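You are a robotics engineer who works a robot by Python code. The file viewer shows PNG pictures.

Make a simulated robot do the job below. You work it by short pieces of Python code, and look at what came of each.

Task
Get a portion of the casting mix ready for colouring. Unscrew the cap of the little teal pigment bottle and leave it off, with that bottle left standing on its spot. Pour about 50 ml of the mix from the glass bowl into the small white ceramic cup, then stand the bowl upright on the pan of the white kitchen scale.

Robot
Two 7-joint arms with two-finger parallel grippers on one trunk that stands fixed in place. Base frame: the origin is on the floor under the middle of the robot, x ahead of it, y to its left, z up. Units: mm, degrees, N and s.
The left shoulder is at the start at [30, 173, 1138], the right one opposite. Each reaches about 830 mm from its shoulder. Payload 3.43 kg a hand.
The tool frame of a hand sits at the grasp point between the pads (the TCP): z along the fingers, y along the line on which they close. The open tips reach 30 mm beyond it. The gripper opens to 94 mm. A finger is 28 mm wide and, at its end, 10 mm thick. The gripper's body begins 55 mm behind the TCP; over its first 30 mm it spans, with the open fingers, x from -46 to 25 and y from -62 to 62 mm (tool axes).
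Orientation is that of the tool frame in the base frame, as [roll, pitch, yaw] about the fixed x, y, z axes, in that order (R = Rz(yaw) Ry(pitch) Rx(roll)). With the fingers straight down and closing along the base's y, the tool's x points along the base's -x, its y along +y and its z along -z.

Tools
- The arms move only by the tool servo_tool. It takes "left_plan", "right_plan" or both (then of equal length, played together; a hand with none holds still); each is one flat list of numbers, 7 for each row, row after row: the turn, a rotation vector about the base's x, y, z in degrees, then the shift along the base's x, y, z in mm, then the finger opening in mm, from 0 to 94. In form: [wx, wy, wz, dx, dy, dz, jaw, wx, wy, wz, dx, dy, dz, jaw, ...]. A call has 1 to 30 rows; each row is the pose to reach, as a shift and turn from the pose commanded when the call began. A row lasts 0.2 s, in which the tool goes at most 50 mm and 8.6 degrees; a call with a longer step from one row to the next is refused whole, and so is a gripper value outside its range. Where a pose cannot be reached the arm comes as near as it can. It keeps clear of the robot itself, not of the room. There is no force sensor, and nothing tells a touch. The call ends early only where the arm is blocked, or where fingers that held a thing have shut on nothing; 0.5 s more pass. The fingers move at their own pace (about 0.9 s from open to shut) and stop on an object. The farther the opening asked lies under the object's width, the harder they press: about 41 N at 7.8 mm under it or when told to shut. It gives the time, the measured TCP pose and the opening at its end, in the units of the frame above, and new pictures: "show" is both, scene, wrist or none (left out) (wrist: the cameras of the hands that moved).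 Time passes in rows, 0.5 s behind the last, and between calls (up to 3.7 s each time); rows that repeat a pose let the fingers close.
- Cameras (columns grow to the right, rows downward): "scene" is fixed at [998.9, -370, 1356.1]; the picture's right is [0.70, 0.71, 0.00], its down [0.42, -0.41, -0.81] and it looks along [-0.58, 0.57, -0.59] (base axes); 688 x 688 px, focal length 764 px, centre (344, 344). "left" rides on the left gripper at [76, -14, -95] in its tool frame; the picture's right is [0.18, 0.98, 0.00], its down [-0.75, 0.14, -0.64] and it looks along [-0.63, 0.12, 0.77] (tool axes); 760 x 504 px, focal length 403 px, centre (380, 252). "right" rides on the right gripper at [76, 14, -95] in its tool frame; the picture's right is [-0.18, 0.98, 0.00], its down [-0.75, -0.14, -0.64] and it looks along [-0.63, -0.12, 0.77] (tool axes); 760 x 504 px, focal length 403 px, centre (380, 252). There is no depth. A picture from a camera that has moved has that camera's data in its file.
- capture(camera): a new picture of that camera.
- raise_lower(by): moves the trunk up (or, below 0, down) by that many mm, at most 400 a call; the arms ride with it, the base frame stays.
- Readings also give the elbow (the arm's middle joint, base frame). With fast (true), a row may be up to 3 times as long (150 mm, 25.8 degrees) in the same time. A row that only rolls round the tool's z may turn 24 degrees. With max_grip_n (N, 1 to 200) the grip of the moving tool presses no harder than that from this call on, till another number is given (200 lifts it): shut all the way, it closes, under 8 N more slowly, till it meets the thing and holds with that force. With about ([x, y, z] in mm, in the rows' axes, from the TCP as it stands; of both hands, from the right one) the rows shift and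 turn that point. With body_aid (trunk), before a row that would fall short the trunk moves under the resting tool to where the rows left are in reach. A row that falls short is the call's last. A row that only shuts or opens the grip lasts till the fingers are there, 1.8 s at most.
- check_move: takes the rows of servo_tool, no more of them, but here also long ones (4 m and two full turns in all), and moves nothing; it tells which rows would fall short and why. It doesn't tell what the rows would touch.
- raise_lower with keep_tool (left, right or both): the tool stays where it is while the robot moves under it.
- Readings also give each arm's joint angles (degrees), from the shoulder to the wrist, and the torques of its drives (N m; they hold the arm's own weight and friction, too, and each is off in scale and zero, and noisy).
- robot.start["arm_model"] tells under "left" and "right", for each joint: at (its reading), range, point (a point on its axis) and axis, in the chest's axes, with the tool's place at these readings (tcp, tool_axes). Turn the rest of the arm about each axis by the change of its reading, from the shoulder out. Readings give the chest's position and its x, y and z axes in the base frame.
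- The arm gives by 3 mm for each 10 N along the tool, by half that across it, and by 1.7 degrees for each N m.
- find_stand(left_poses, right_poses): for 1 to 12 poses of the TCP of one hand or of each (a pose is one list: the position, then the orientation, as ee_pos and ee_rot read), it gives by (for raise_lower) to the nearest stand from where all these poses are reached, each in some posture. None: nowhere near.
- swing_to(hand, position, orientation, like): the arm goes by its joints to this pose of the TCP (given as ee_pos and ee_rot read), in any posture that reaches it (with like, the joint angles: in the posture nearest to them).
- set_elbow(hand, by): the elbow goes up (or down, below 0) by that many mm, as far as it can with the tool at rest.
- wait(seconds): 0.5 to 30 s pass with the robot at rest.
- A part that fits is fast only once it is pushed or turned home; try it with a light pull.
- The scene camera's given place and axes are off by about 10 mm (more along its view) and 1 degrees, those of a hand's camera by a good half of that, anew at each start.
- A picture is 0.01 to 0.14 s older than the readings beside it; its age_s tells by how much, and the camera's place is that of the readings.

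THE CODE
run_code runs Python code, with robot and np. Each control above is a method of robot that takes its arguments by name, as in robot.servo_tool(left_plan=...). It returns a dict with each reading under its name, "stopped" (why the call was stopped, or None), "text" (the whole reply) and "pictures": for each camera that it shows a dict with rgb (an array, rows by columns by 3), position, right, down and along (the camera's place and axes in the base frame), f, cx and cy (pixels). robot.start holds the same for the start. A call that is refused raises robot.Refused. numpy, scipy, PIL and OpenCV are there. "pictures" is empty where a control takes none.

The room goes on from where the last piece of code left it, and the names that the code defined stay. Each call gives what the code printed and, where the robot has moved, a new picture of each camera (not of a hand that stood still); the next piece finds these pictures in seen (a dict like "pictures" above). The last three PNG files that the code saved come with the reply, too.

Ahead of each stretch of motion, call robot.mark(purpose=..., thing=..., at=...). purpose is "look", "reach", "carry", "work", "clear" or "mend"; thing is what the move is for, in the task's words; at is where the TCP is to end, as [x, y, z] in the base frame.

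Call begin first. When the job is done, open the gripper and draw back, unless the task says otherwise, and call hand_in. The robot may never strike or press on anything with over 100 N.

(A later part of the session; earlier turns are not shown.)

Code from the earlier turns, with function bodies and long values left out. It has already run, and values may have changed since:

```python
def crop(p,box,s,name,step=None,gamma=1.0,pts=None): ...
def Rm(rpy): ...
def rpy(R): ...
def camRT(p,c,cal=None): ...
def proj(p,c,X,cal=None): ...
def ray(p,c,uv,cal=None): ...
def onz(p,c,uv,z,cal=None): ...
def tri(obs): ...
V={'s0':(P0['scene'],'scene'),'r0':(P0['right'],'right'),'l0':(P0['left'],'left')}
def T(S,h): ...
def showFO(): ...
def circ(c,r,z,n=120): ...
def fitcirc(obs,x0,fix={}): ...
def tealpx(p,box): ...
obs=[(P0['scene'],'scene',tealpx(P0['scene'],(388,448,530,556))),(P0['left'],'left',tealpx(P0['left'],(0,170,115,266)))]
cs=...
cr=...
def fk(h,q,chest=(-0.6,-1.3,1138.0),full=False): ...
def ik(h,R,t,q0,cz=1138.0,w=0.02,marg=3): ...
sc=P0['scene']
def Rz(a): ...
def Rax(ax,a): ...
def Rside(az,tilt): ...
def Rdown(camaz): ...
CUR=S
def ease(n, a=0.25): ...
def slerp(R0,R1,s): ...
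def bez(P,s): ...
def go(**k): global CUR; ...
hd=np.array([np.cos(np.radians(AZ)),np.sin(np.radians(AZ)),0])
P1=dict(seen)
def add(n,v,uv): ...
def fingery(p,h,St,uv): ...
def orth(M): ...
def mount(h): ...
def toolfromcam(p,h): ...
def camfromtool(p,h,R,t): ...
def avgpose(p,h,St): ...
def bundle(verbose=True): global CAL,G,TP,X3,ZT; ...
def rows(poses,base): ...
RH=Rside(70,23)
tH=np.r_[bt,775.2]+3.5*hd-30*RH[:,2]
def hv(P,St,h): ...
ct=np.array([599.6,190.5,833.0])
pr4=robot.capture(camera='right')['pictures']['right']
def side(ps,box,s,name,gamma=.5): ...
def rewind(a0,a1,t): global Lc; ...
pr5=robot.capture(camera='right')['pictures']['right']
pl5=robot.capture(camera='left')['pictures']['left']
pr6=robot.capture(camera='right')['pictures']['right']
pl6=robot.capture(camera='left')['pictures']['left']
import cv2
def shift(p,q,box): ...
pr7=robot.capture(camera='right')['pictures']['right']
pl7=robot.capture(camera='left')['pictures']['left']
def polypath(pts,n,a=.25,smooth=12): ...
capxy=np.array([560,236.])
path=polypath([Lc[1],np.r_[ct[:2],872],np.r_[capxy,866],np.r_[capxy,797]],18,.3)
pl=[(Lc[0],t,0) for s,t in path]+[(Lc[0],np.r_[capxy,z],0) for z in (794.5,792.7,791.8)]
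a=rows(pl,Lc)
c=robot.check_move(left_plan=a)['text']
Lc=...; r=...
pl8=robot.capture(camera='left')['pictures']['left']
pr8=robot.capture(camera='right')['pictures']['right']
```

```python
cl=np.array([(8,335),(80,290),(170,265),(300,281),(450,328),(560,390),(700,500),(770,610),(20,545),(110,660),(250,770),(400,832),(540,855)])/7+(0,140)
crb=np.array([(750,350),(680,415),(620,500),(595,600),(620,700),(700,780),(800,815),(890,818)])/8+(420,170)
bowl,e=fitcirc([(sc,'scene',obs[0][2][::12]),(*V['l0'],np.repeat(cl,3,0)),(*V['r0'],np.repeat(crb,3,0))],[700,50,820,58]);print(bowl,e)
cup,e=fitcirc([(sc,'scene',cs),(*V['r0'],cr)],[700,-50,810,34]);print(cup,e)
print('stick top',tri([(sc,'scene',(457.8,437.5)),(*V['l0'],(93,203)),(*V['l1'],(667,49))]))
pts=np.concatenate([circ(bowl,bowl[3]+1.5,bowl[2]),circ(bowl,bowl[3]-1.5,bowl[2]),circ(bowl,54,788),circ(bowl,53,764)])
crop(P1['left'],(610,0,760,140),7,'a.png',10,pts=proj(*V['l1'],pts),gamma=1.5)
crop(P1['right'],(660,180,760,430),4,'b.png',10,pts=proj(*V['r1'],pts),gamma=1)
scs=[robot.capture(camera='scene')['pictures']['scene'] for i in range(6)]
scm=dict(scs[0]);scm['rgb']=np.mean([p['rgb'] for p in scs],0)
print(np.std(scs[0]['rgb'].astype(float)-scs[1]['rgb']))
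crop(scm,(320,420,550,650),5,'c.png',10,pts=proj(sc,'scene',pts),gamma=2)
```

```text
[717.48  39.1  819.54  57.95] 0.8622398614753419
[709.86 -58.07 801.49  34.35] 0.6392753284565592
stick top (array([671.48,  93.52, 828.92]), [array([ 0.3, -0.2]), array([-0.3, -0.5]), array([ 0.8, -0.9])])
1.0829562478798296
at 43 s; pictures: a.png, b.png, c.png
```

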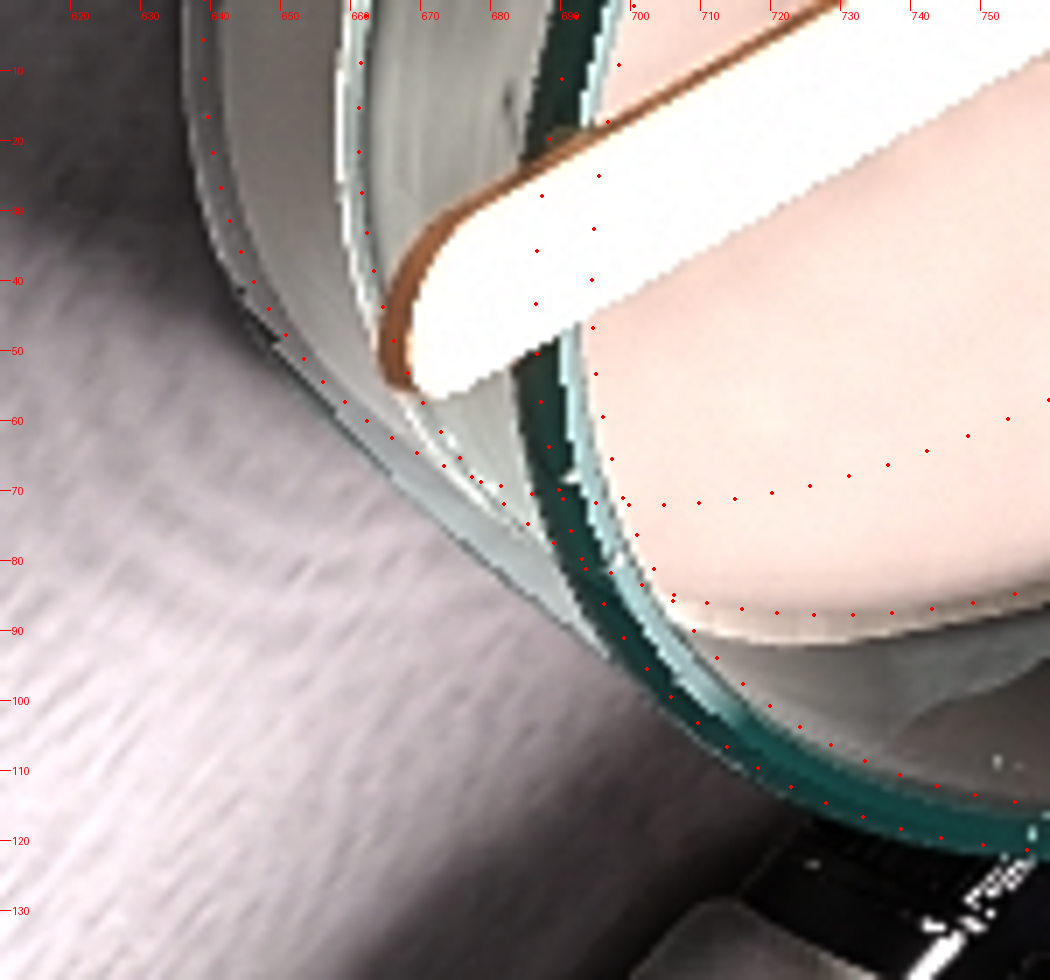

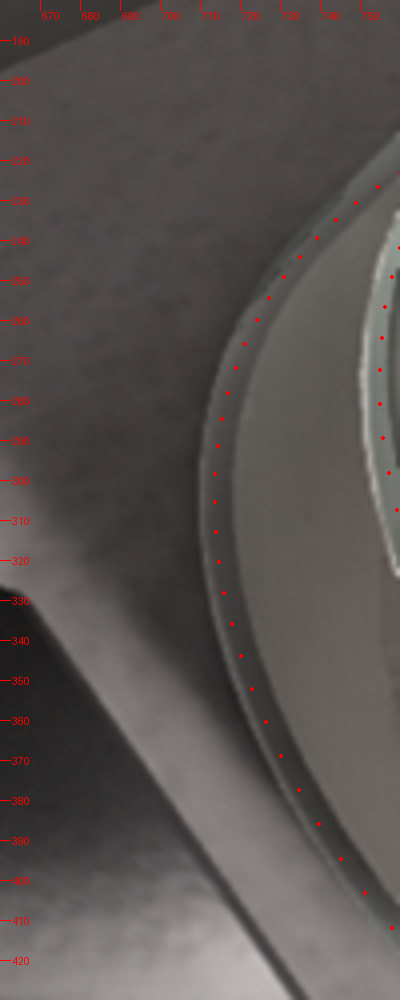

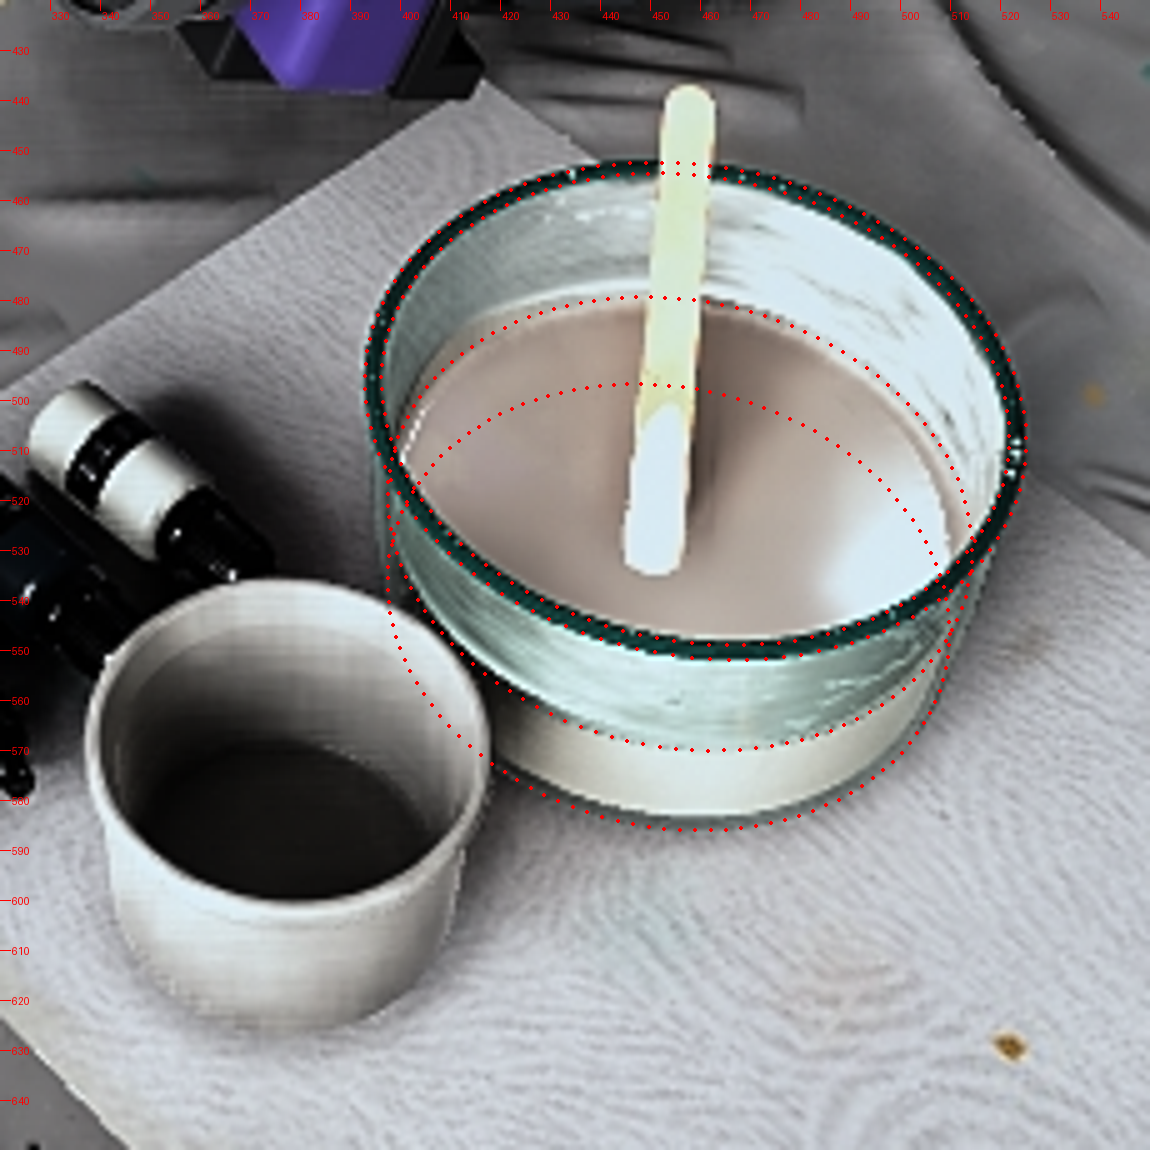

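```python
B0=np.array([717.3,39.5,821.]);CUP=np.array([709.8,-57.9]);FL=4.3
def er(a): return np.array([np.cos(np.radians(a)),np.sin(np.radians(a)),0])
Z=np.array([0,0,1.])
def grip(phi,lam,D=27):
    f,l=np.radians([FL,lam]);w=np.sin(f)*er(phi)+np.cos(f)*Z;n=np.cos(f)*er(phi)-np.sin(f)*Z;t=er(phi-90)
    z=-np.cos(l)*w+np.sin(l)*t;R=np.array([np.cross(n,z),n,z]).T
    half=14*np.cos(l)+D*np.tan(l)/2;gap=3.3+half**2/112.6
    tip=59.8*er(phi)-n*gap/2+t*D*np.tan(l)/2-w*(D-14*np.sin(l))
    return R,tip-30*z
def pourB(psi,dirn,th,lip):
    R=Rax(er(dirn+90),th)@Rz(dirn-psi);return R,lip-R@(59*er(psi))
def comp(B,g): return B[0]@g[0],B[1]+B[0]@g[1]
q0=np.array(CUR['left_joint angles']);SH=np.array([30,173,1138.])
for phi,lam,psi,dirn in [(85,45,305,305),(85,45,305,285),(85,45,300,275),(85,50,305,305),(85,50,305,285),(85,50,300,275),(85,40,300,275),(90,50,305,290),(75,50,305,305),(85,55,305,295)]:
    g=grip(phi,lam);lip=np.r_[CUP,842]-11*er(dirn);out=[];q=q0
    Ps=[comp((np.eye(3),B0),g)]+[comp(pourB(psi,dirn,th,lip),g) for th in (25,35,44)]+[comp((Rz(15),np.array([660,369,839.])),g)]
    for i,(R,t) in enumerate(Ps):
        q,e=ik('left',R,t,q);out.append((int(np.linalg.norm(t-205*R[:,2]-SH)),round(e,1)))
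        if i==3: qq=q
    print(phi,lam,psi,dirn,out,qq)
# volume model
zz=np.arange(0.25,57,.5);gx=np.arange(-58,58,.25)+.125
def rin(h): # h above inner bottom (rim at 57)
    r=56.5-(57-h)*np.tan(np.radians(FL));c=7;return np.where(h<c,r-c+np.sqrt(np.maximum(0,c*c-(c-h)**2)),r)
Wd=2*np.sqrt(np.maximum(0,rin(zz)[:,None]**2-gx[None]**2))*.125/1000
def vhold(th,head=0): t=np.radians(th);return (Wd*(((zz[:,None]-57)*np.cos(t)-(gx[None]-56.5)*np.sin(t))<head)).sum()
print([(h+764,round(Wd[zz<h].sum())) for h in (22,23,24,25,26)])
print([(th,round(vhold(th))) for th in range(26,48,2)])
```

```text
85 45 305 305 [(569, np.float64(0.0)), (568, np.float64(0.0)), (599, np.float64(0.0)), (629, np.float64(4.0)), (544, np.float64(0.1))] [-21.41  95.25 -27.12  13.25 -22.97  69.13  13.04]
85 45 305 285 [(569, np.float64(0.0)), (589, np.float64(0.0)), (606, np.float64(0.0)), (626, np.float64(1.6)), (544, np.float64(0.0))] [-17.48  93.77 -16.32  13.42 -29.83  59.15  -7.26]
85 45 300 275 [(569, np.float64(0.0)), (596, np.float64(0.0)), (606, np.float64(0.0)), (619, np.float64(0.0)), (544, np.float64(0.0))] [-18.55  87.98 -16.33  26.47 -32.94  47.65  -7.73]
85 50 305 305 [(562, np.float64(0.0)), (555, np.float64(0.0)), (583, np.float64(0.0)), (613, np.float64(0.0)), (538, np.float64(0.0))] [-27.93  88.12 -35.43  34.26 -17.04  53.93  16.32]
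85 50 305 285 [(562, np.float64(0.0)), (577, np.float64(0.0)), (592, np.float64(0.0)), (610, np.float64(0.0)), (538, np.float64(0.0))] [-21.44  84.09 -22.03  36.48 -27.5   42.59  -1.94]
85 50 300 275 [(562, np.float64(0.0)), (585, np.float64(0.0)), (594, np.float64(0.0)), (605, np.float64(0.0)), (538, np.float64(0.0))] [-20.99  82.35 -21.26  40.74 -30.67  34.6   -4.68]
85 40 300 275 [(577, np.float64(0.0)), (609, np.float64(0.0)), (621, np.float64(0.0)), (634, np.float64(7.5)), (553, np.float64(0.0))] [-17.05  93.95 -12.68  13.11 -35.34  57.45 -10.75]
90 50 305 290 [(558, np.float64(0.0)), (562, np.float64(0.0)), (582, np.float64(0.0)), (603, np.float64(0.0)), (529, np.float64(0.0))] [-28.79  85.26 -36.4   42.25 -18.38  40.81   8.54]
75 50 305 305 [(576, np.float64(0.0)), (564, np.float64(0.0)), (592, np.float64(0.0)), (621, np.float64(0.1)), (559, np.float64(0.0))] [-18.06  89.22 -10.55  22.49 -34.25  60.88   5.88]
85 55 305 295 [(559, np.float64(0.0)), (552, np.float64(0.0)), (572, np.float64(0.0)), (595, np.float64(0.0)), (534, np.float64(0.0))] [-29.43  82.97 -35.98  47.97 -17.3   34.96   8.42]
[(786, 191), (787, 200), (788, 209), (789, 219), (790, 228)]
[(26, 264), (28, 242), (30, 221), (32, 200), (34, 182), (36, 165), (38, 149), (40, 135), (42, 122), (44, 110), (46, 100)]
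at 43 s; pictures: none, as the robot has not moved
```

```python
RP=Rside(55,30);tP=np.r_[CUP,960]-165*er(55)-RP@np.array([76,14,-95]);print(tP)
Rc=(RH,tH)
path=polypath([tH,tH-55*hd+[0,0,35],[560,-40,865],tP],18,.3,smooth=30)
pr=[(RH,tH,42)]+[(slerp(RH,RP,np.clip((s-.1)/.9,0,1)),t,42) for s,t in path]
up=np.r_[capxy,872]
pl=[(Lc[0],Lc[1],28)]+[(Lc[0],bez([Lc[1],up],s),28) for s in ease(18,.35)]
a,b=rows(pl,Lc),rows(pr,Rc);c=robot.check_move(left_plan=a,right_plan=b)['text'];print(c)
if c.startswith('every'):
    robot.mark(purpose='clear',thing='teal pigment bottle and its cap',at=tP.tolist())
    r=go(left_plan=a,right_plan=b);Lc=pl[-1][:2];Rc=pr[-1][:2]
```

```text
[ 629.09 -148.76  846.68]
rows 19 max step [0.  6.9]
rows 19 max step [ 1.5 28.4]
every row is in reach
time_s: 47.4
left_ee_pos: [560.5, 234.8, 872.2]
left_ee_rot: [-179.9, -0.1, -148.4]
left_finger_gap: 27.7
left_joint angles: [1.2, 59.0, -12.6, 74.1, -12.6, 45.6, 32.8]
left_joint torques: [-6.11, -17.15, 0.9, -4.79, -0.02, 0.12, 0.07]
left_elbow: [323.0, 232.7, 1259.7]
right_ee_pos: [628.7, -148.9, 845.7]
right_ee_rot: [-179.7, -60.1, 55.3]
right_finger_gap: 42.4
right_joint angles: [31.8, 72.8, 21.2, 70.5, 45.2, 31.7, 52.9]
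right_joint torques: [-6.04, -24.55, 7.15, -3.09, 0.36, 0.43, -0.05]
right_elbow: [304.9, -341.0, 1143.9]
left joints allow a turn about the tool's z of: [230.0, -180.0]
right joints allow a turn about the tool's z of: [130.0, -290.0]
trunk travel left (down, up): [-255.0, 155.0]
chest position: [0.8, 0.7, 1137.4]
chest axes: [[1.0, 0.0, -0.0001], [0.0, 1.0, 0.0001], [0.0001, -0.0001, 1.0]]
at 47 s; pictures: scene, right, left
```

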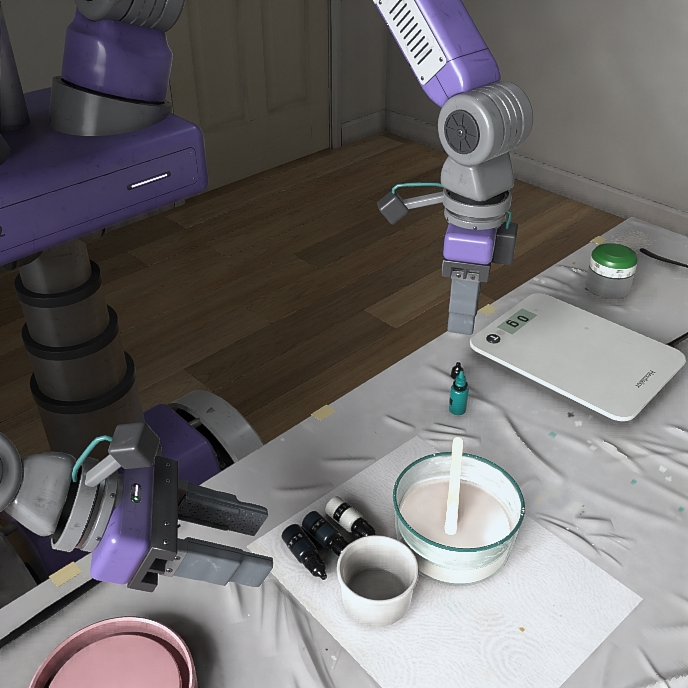

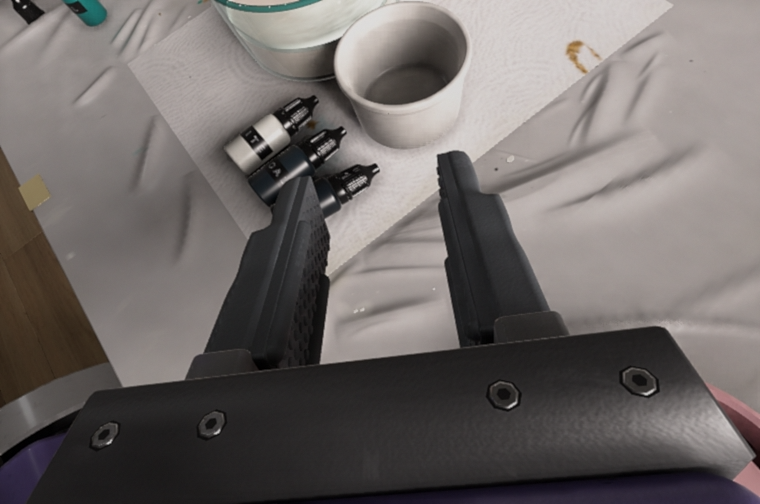

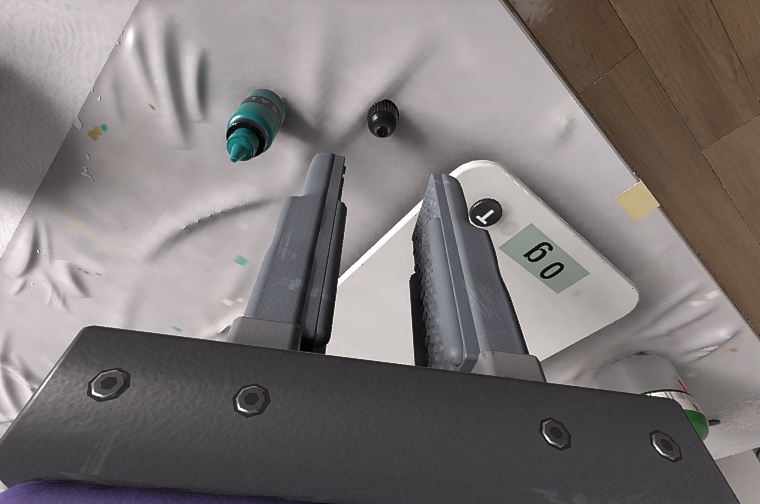

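```python
P4=dict(seen);S4=CUR
def avgcap(c,n=6):
    ps=[robot.capture(camera=c)['pictures'][c] for i in range(n)];m=dict(ps[0]);m['rgb']=np.mean([p['rgb'] for p in ps],0);return m
rE=avgcap('right');sE=avgcap('scene')
Rb,vr=hv(P4,S4,'right')
pts=np.concatenate([circ(CUP,34.35,801.5,60),circ(CUP,26,765,60)])
crop(rE,(320,0,490,160),7,'a.png',10,pts=proj(*vr,pts))
crop(sE,(330,528,426,632),11,'b.png',10,pts=proj(sc,'scene',pts))
PHI,LAM=84,49
g=grip(PHI,LAM);RG,tG=comp((np.eye(3),B0),g);print(tG,rpy(RG))
pre=tG+[-14,4,42]
pl=[(slerp(Lc[0],RG,s),bez([Lc[1],Lc[1]+[30,-15,55],pre+[-35,25,45],pre],s),28) for s in ease(16,.3)]
for R,t,j in pl[::2]: print(t+30*R[:,2],t+R@np.array([90,-14,-90]))
a=rows(pl,Lc);c=robot.check_move(left_plan=a)['text'];print(c)
if c.startswith('every'):
    robot.mark(purpose='reach',thing='glass bowl',at=tG.tolist())
    r=go(left_plan=a);Lc=pl[-1][:2]
```

```text
[716.05  95.63 824.57] [-173.46   48.81  178.93]
[561.09 235.59 843.52] [490.9  176.27 962.89]
[570.64 230.87 854.43] [490.41 173.76 968.44]
[593.39 214.77 870.04] [494.58 163.49 971.55]
[625.08 187.16 878.85] [507.06 145.24 962.57]
[658.47 155.49 878.05] [525.27 125.18 941.56]
[690.38 125.   868.97] [546.57 108.13 910.57]
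[713.49 104.34 856.06] [564.62  99.7  878.69]
[723.29  96.61 848.01] [573.21  98.36 861.04]
rows 16 max step [ 5.4 21.6]
every row is in reach
time_s: 50.9
left_ee_pos: [702.4, 98.6, 867.0]
left_ee_rot: [-173.3, 48.4, 178.9]
left_finger_gap: 27.7
left_joint angles: [-13.8, 73.2, -24.1, 73.1, -24.0, -12.6, 29.0]
left_joint torques: [-6.76, -17.98, -0.66, -4.81, 0.12, -0.87, 0.04]
left_elbow: [343.1, 136.5, 1214.8]
right_ee_pos: [628.6, -148.6, 846.2]
right_ee_rot: [-179.7, -60.1, 55.3]
right_finger_gap: 42.4
right_joint angles: [31.8, 72.7, 21.3, 70.7, 45.3, 31.7, 52.8]
right_joint torques: [-5.82, -23.47, 6.1, -3.12, 0.25, 0.54, 0.1]
right_elbow: [306.2, -342.8, 1143.8]
left joints allow a turn about the tool's z of: [290.0, -320.0]
trunk travel left (down, up): [-255.0, 155.0]
chest position: [0.7, 1.0, 1137.5]
chest axes: [[1.0, 0.0, 0.0], [0.0, 1.0, -0.0002], [0.0, 0.0002, 1.0]]
at 51 s; pictures: scene, left, a.png, b.png
```

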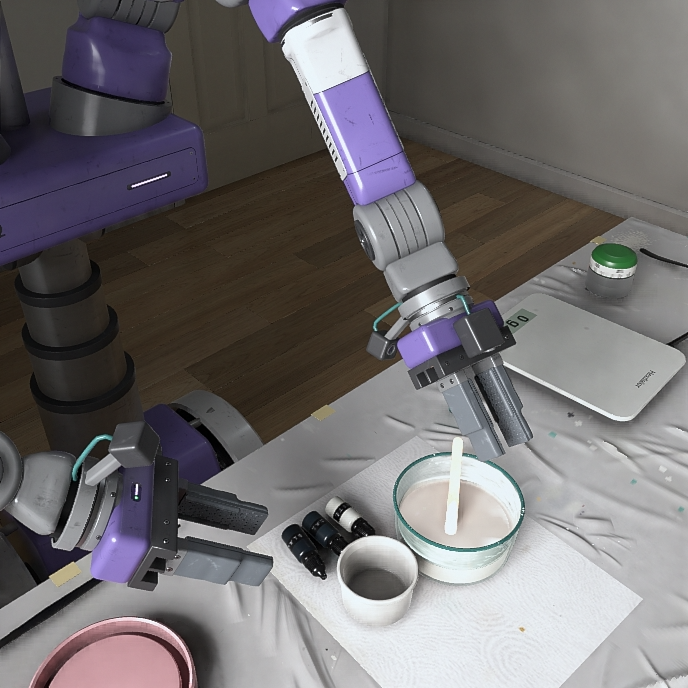

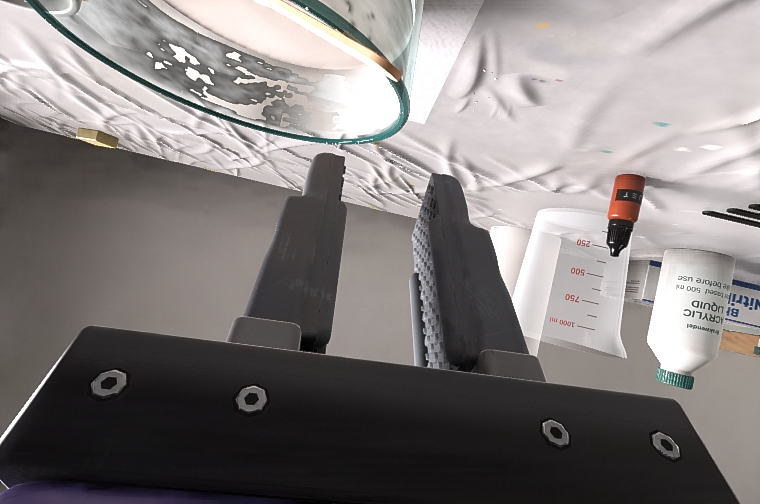

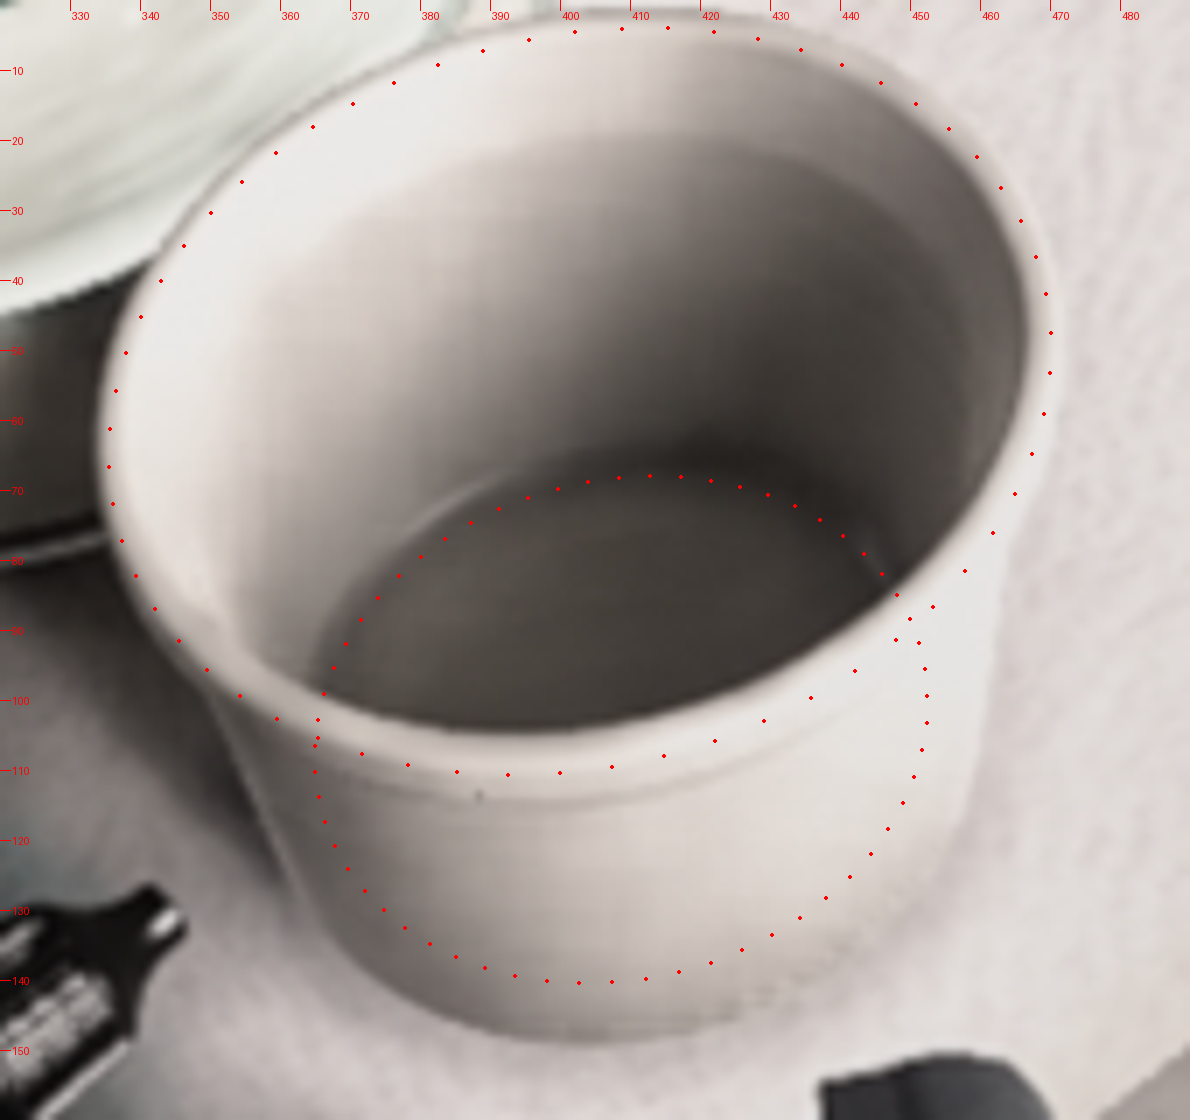

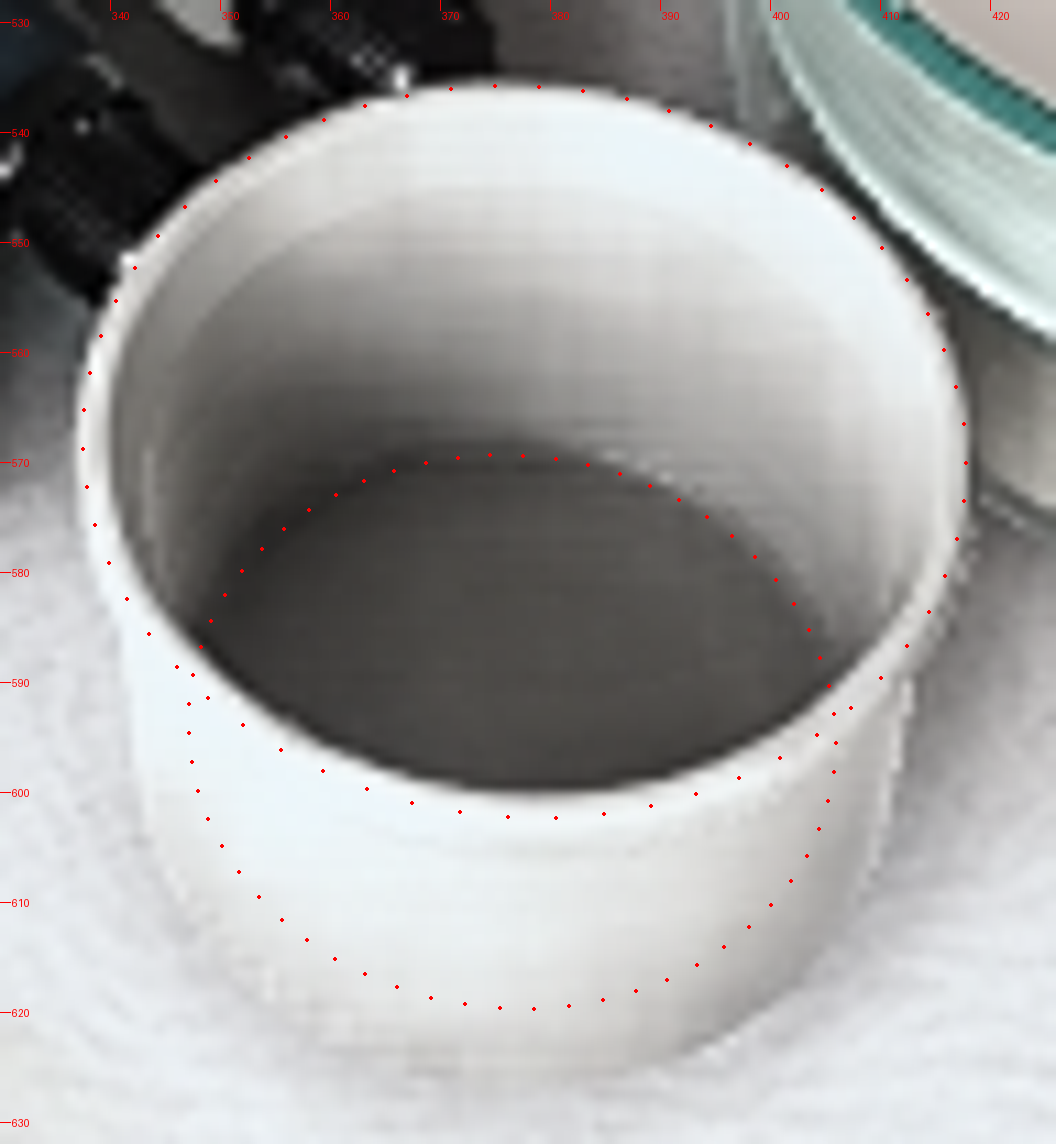

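```python
P5=dict(seen);S5=CUR
Lb,vl=hv(P5,S5,'left');print(Lb[1]-Lc[1],rpy(Lb[0]))
R_=lambda l:np.array(l)/7+(320,0);S_=lambda l:np.array(l)/11+(330,528)
cupf={}
for n,a,b in [('inner',[(330,700),(430,728),(520,735),(650,720),(780,675),(900,590),(990,480),(1028,350),(1000,220)],[(110,440),(135,560),(200,650),(300,735),(420,780),(540,795),(680,772),(800,715),(890,630)]),
 ('outer',[(98,440),(115,330),(200,200),(300,105),(450,35),(620,7),(800,28),(930,100),(1040,250),(130,590)],[(76,450),(105,310),(220,165),(400,88),(520,78),(700,112),(850,205),(950,350),(970,460)]),
 ('ledge',[(260,330),(330,235),(450,165),(620,130),(780,150),(900,215),(970,330),(965,450)],[(150,450),(180,350),(260,255),(380,195),(500,182),(650,205),(780,275),(860,380)]),
 ('bottom',[(308,680),(340,600),(410,530),(500,475),(640,447),(760,462),(850,520),(895,585)],[(195,630),(250,530),(350,462),(490,437),(620,458),(740,520),(820,610),(845,675)])]:
    o=[(*vr,R_(a)),(sc,'scene',S_(b))];cupf[n]=o
    print(n,fitcirc(o,[710,-58,790,30]),fitcirc(o,[710,-58,790,30],{0:710.3,1:-57.7}))
pts=np.concatenate([circ(B0,60,821,180),circ(B0,56.5,821,180),circ(B0,54,788),[[671.5,93.5,828.9]]])
crop(P5['left'],(0,0,460,200),3,'a.png',20,pts=proj(*vl,pts))
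crop(P5['left'],(300,0,460,160),7,'b.png',20,pts=proj(*vl,pts))
```

```text
[ 1.19 -0.56  0.54] [-173.25   48.47  178.94]
inner (array([710.38, -58.22, 802.51,  32.21]), np.float64(0.20881605755881774)) (array([710.3 , -57.7 , 802.47,  32.54]), np.float64(0.2502325760999911))
outer (array([709.76, -57.83, 802.93,  34.58]), np.float64(0.4268121523197185)) (array([710.3 , -57.7 , 802.52,  34.82]), np.float64(0.5329503456098587))
ledge (array([710.01, -58.86, 798.28,  28.49]), np.float64(0.2923609314109706)) (array([710.3 , -57.7 , 796.73,  29.09]), np.float64(0.5423454719214035))
bottom (array([709.74, -57.45, 767.51,  26.34]), np.float64(0.48084130103430567)) (array([710.3 , -57.7 , 767.32,  26.59]), np.float64(0.5879058650440087))
at 51 s; pictures: a.png, b.png
```

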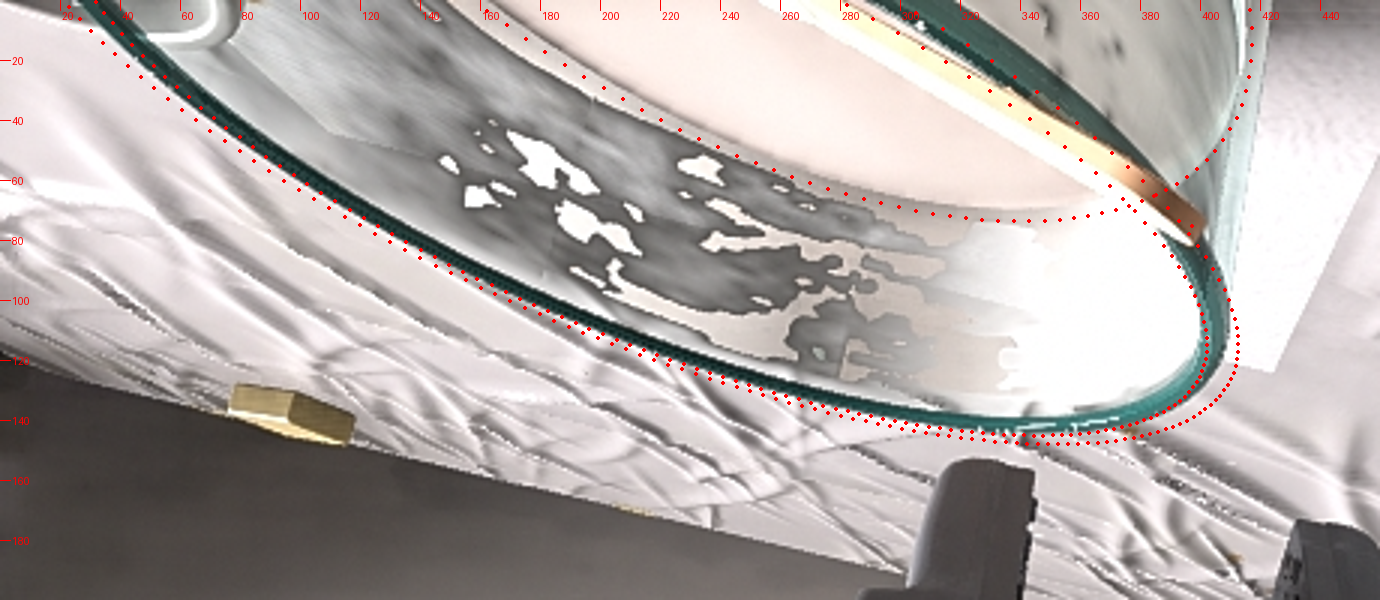

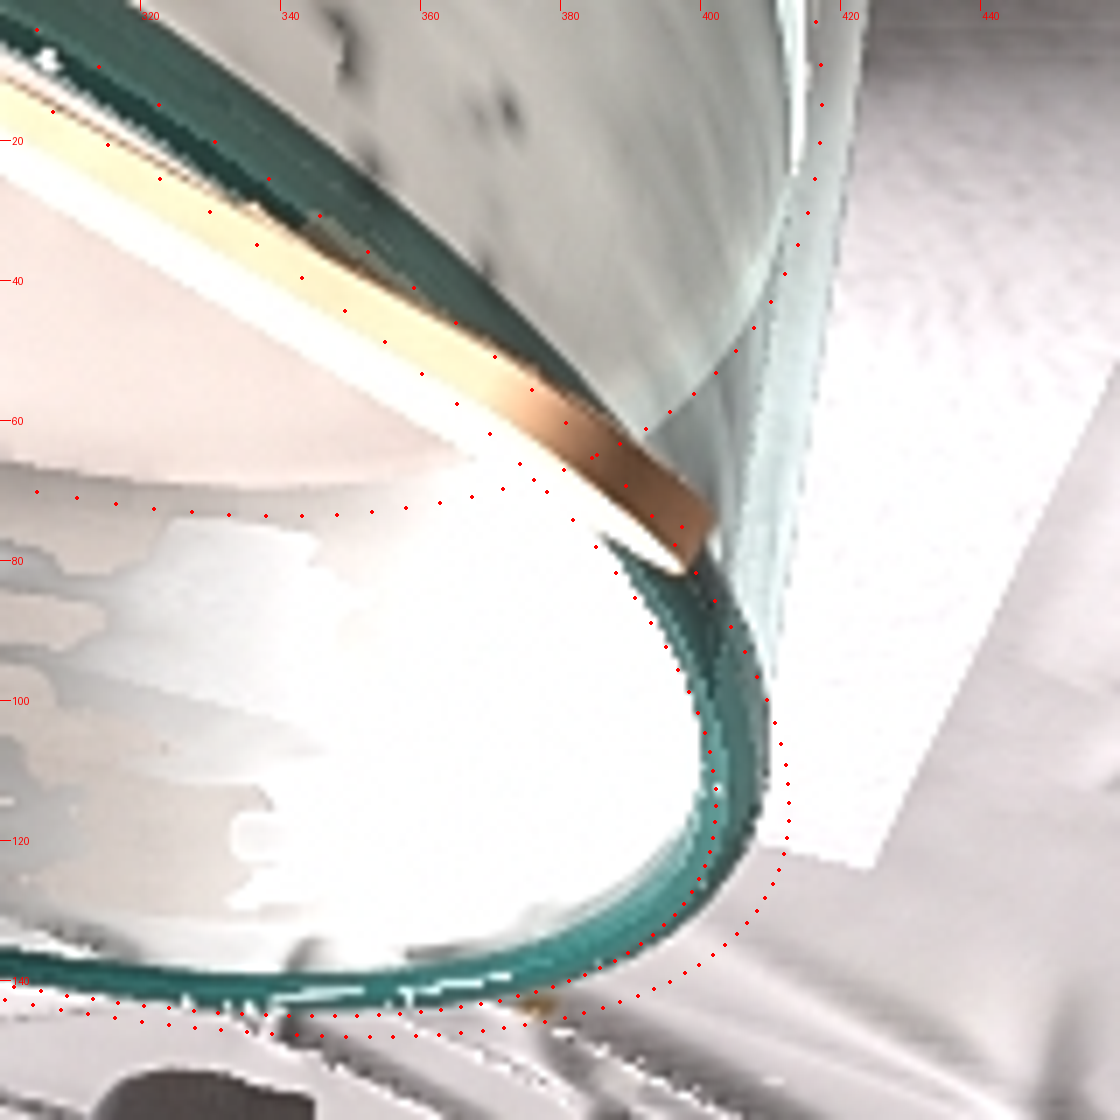

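```python
tG2=tG+[0,-0.9,-0.8]
Lc=(slerp(Lb[0],Lc[0],.5),Lb[1])
pl=[(RG,bez([Lc[1],tG2+[-3,2,20],tG2],s),27-5*max(0,(s-.5)*2)) for s in ease(8,.35)]+[(RG,tG2,0)]
robot.mark(purpose='reach',thing='glass bowl',at=tG2.tolist())
r=go(left_plan=rows(pl,Lc),max_grip_n=200);Lc=pl[-1][:2]
s6=avgcap('scene',2);l6=robot.capture(camera='left')['pictures']['left']
side([sE,s6],(380,400,540,600),4,'a.png',gamma=1.3)
```

```text
rows 9 max step [0.2 8.9]
time_s: 53.4
left_ee_pos: [716.5, 95.7, 823.5]
left_ee_rot: [-174.0, 49.0, 178.2]
left_finger_gap: 9.2
left_joint angles: [-11.3, 81.6, -24.1, 63.5, -22.7, -12.0, 28.7]
left_joint torques: [-6.18, -18.64, -1.21, -5.31, 0.16, -0.8, 0.1]
left_elbow: [350.1, 133.0, 1170.3]
right_ee_pos: [628.6, -148.8, 846.2]
right_ee_rot: [-179.7, -60.1, 55.3]
right_finger_gap: 42.4
right_joint angles: [31.8, 72.7, 21.3, 70.7, 45.3, 31.7, 52.8]
right_joint torques: [-5.95, -23.5, 6.75, -3.28, 0.34, 0.5, 0.04]
right_elbow: [306.2, -342.8, 1143.8]
left joints allow a turn about the tool's z of: [290.0, -320.0]
trunk travel left (down, up): [-255.0, 155.0]
chest position: [0.7, 0.7, 1137.4]
chest axes: [[1.0, 0.0, 0.0], [0.0, 1.0, 0.0001], [0.0, -0.0001, 1.0]]
at 53 s; pictures: scene, left, a.png
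```

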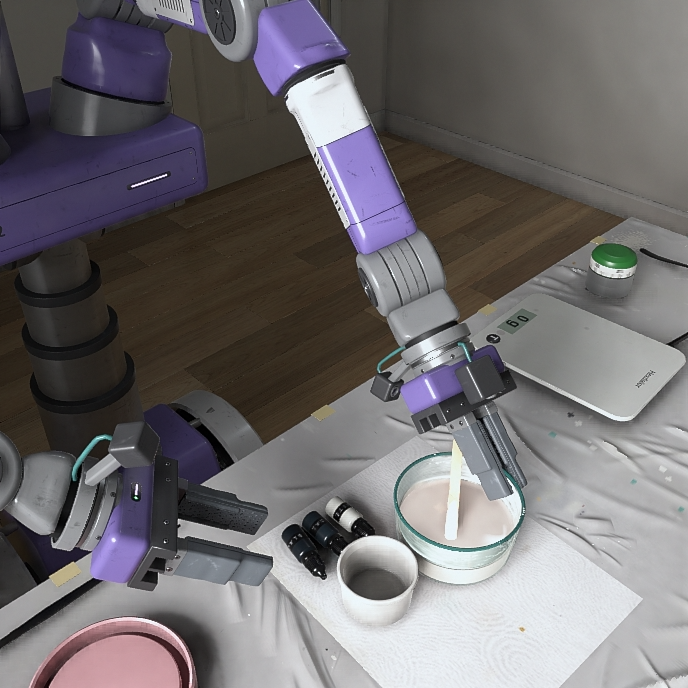

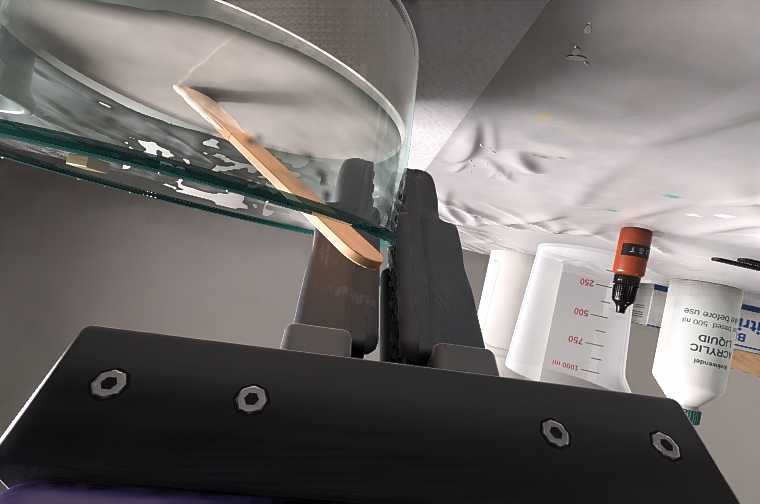

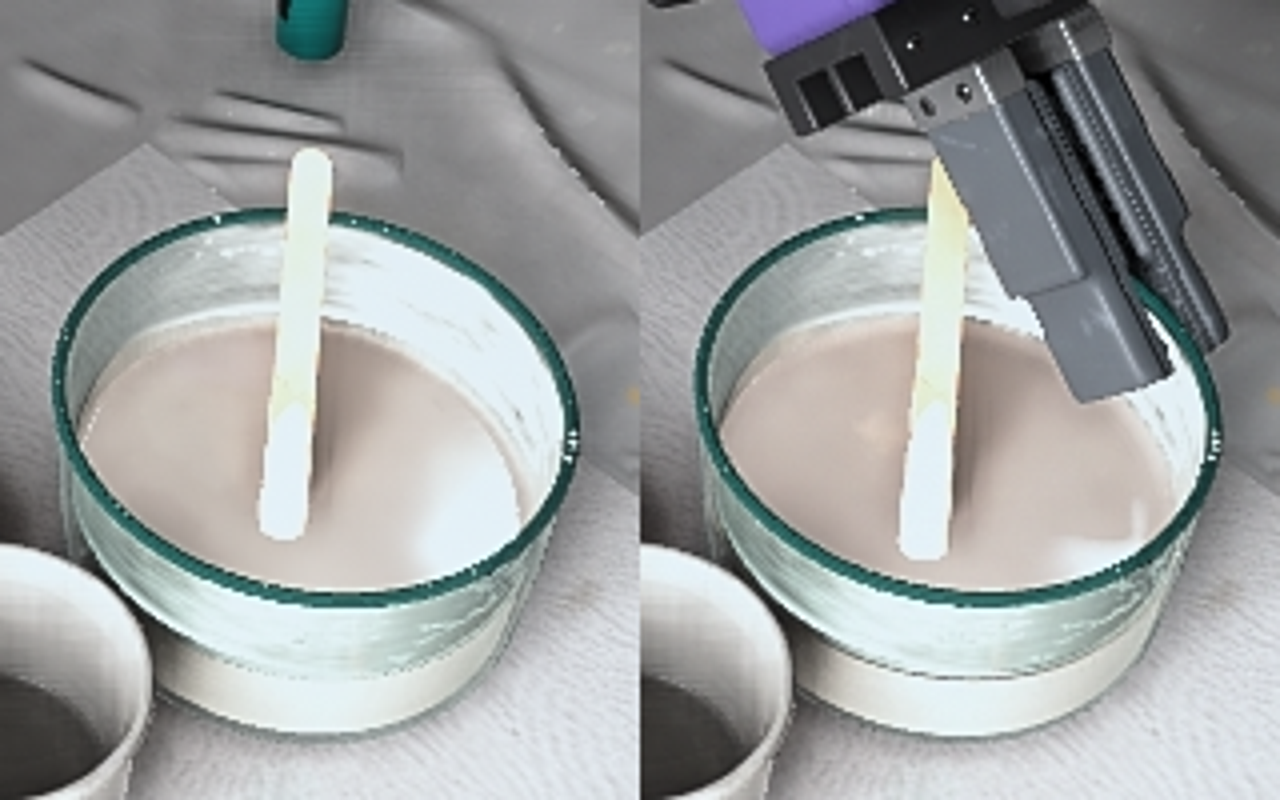

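```python
S6=CUR
pl=[(RG,Lc[1]+np.array([-6,5,32])*s,0) for s in ease(9,.45)]
robot.mark(purpose='carry',thing='glass bowl',at=pl[-1][1].tolist())
r=go(left_plan=rows(pl,Lc));Lc=pl[-1][:2]
s7=avgcap('scene',2);l7=robot.capture(camera='left')['pictures']['left'];S7=CUR
side([s6,s7],(380,390,540,600),4,'a.png',gamma=1.3)
side([l6,l7],(0,0,460,300),2,'b.png',gamma=1)
```

```text
rows 9 max step [0.  6.7]
time_s: 55.4
left_ee_pos: [709.5, 100.3, 855.1]
left_ee_rot: [-173.8, 49.0, 178.4]
left_finger_gap: 9.1
left_joint angles: [-13.7, 76.1, -25.7, 69.9, -26.1, -12.9, 32.5]
left_joint torques: [-7.13, -22.11, -0.33, -7.42, 0.3, -1.52, 0.26]
left_elbow: [343.2, 129.7, 1201.5]
right_ee_pos: [629.0, -148.6, 845.9]
right_ee_rot: [-179.7, -60.0, 55.2]
right_finger_gap: 42.4
right_joint angles: [31.8, 72.7, 21.3, 70.7, 45.3, 31.7, 52.8]
right_joint torques: [-6.11, -23.75, 6.59, -3.12, 0.36, 0.49, 0.05]
right_elbow: [306.2, -342.8, 1143.8]
left joints allow a turn about the tool's z of: [290.0, -320.0]
trunk travel left (down, up): [-255.0, 155.0]
chest position: [0.8, 0.1, 1138.3]
chest axes: [[1.0, 0.0, -0.0005], [0.0, 1.0, -0.0001], [0.0005, 0.0001, 1.0]]
at 55 s; pictures: scene, left, a.png, b.png
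```

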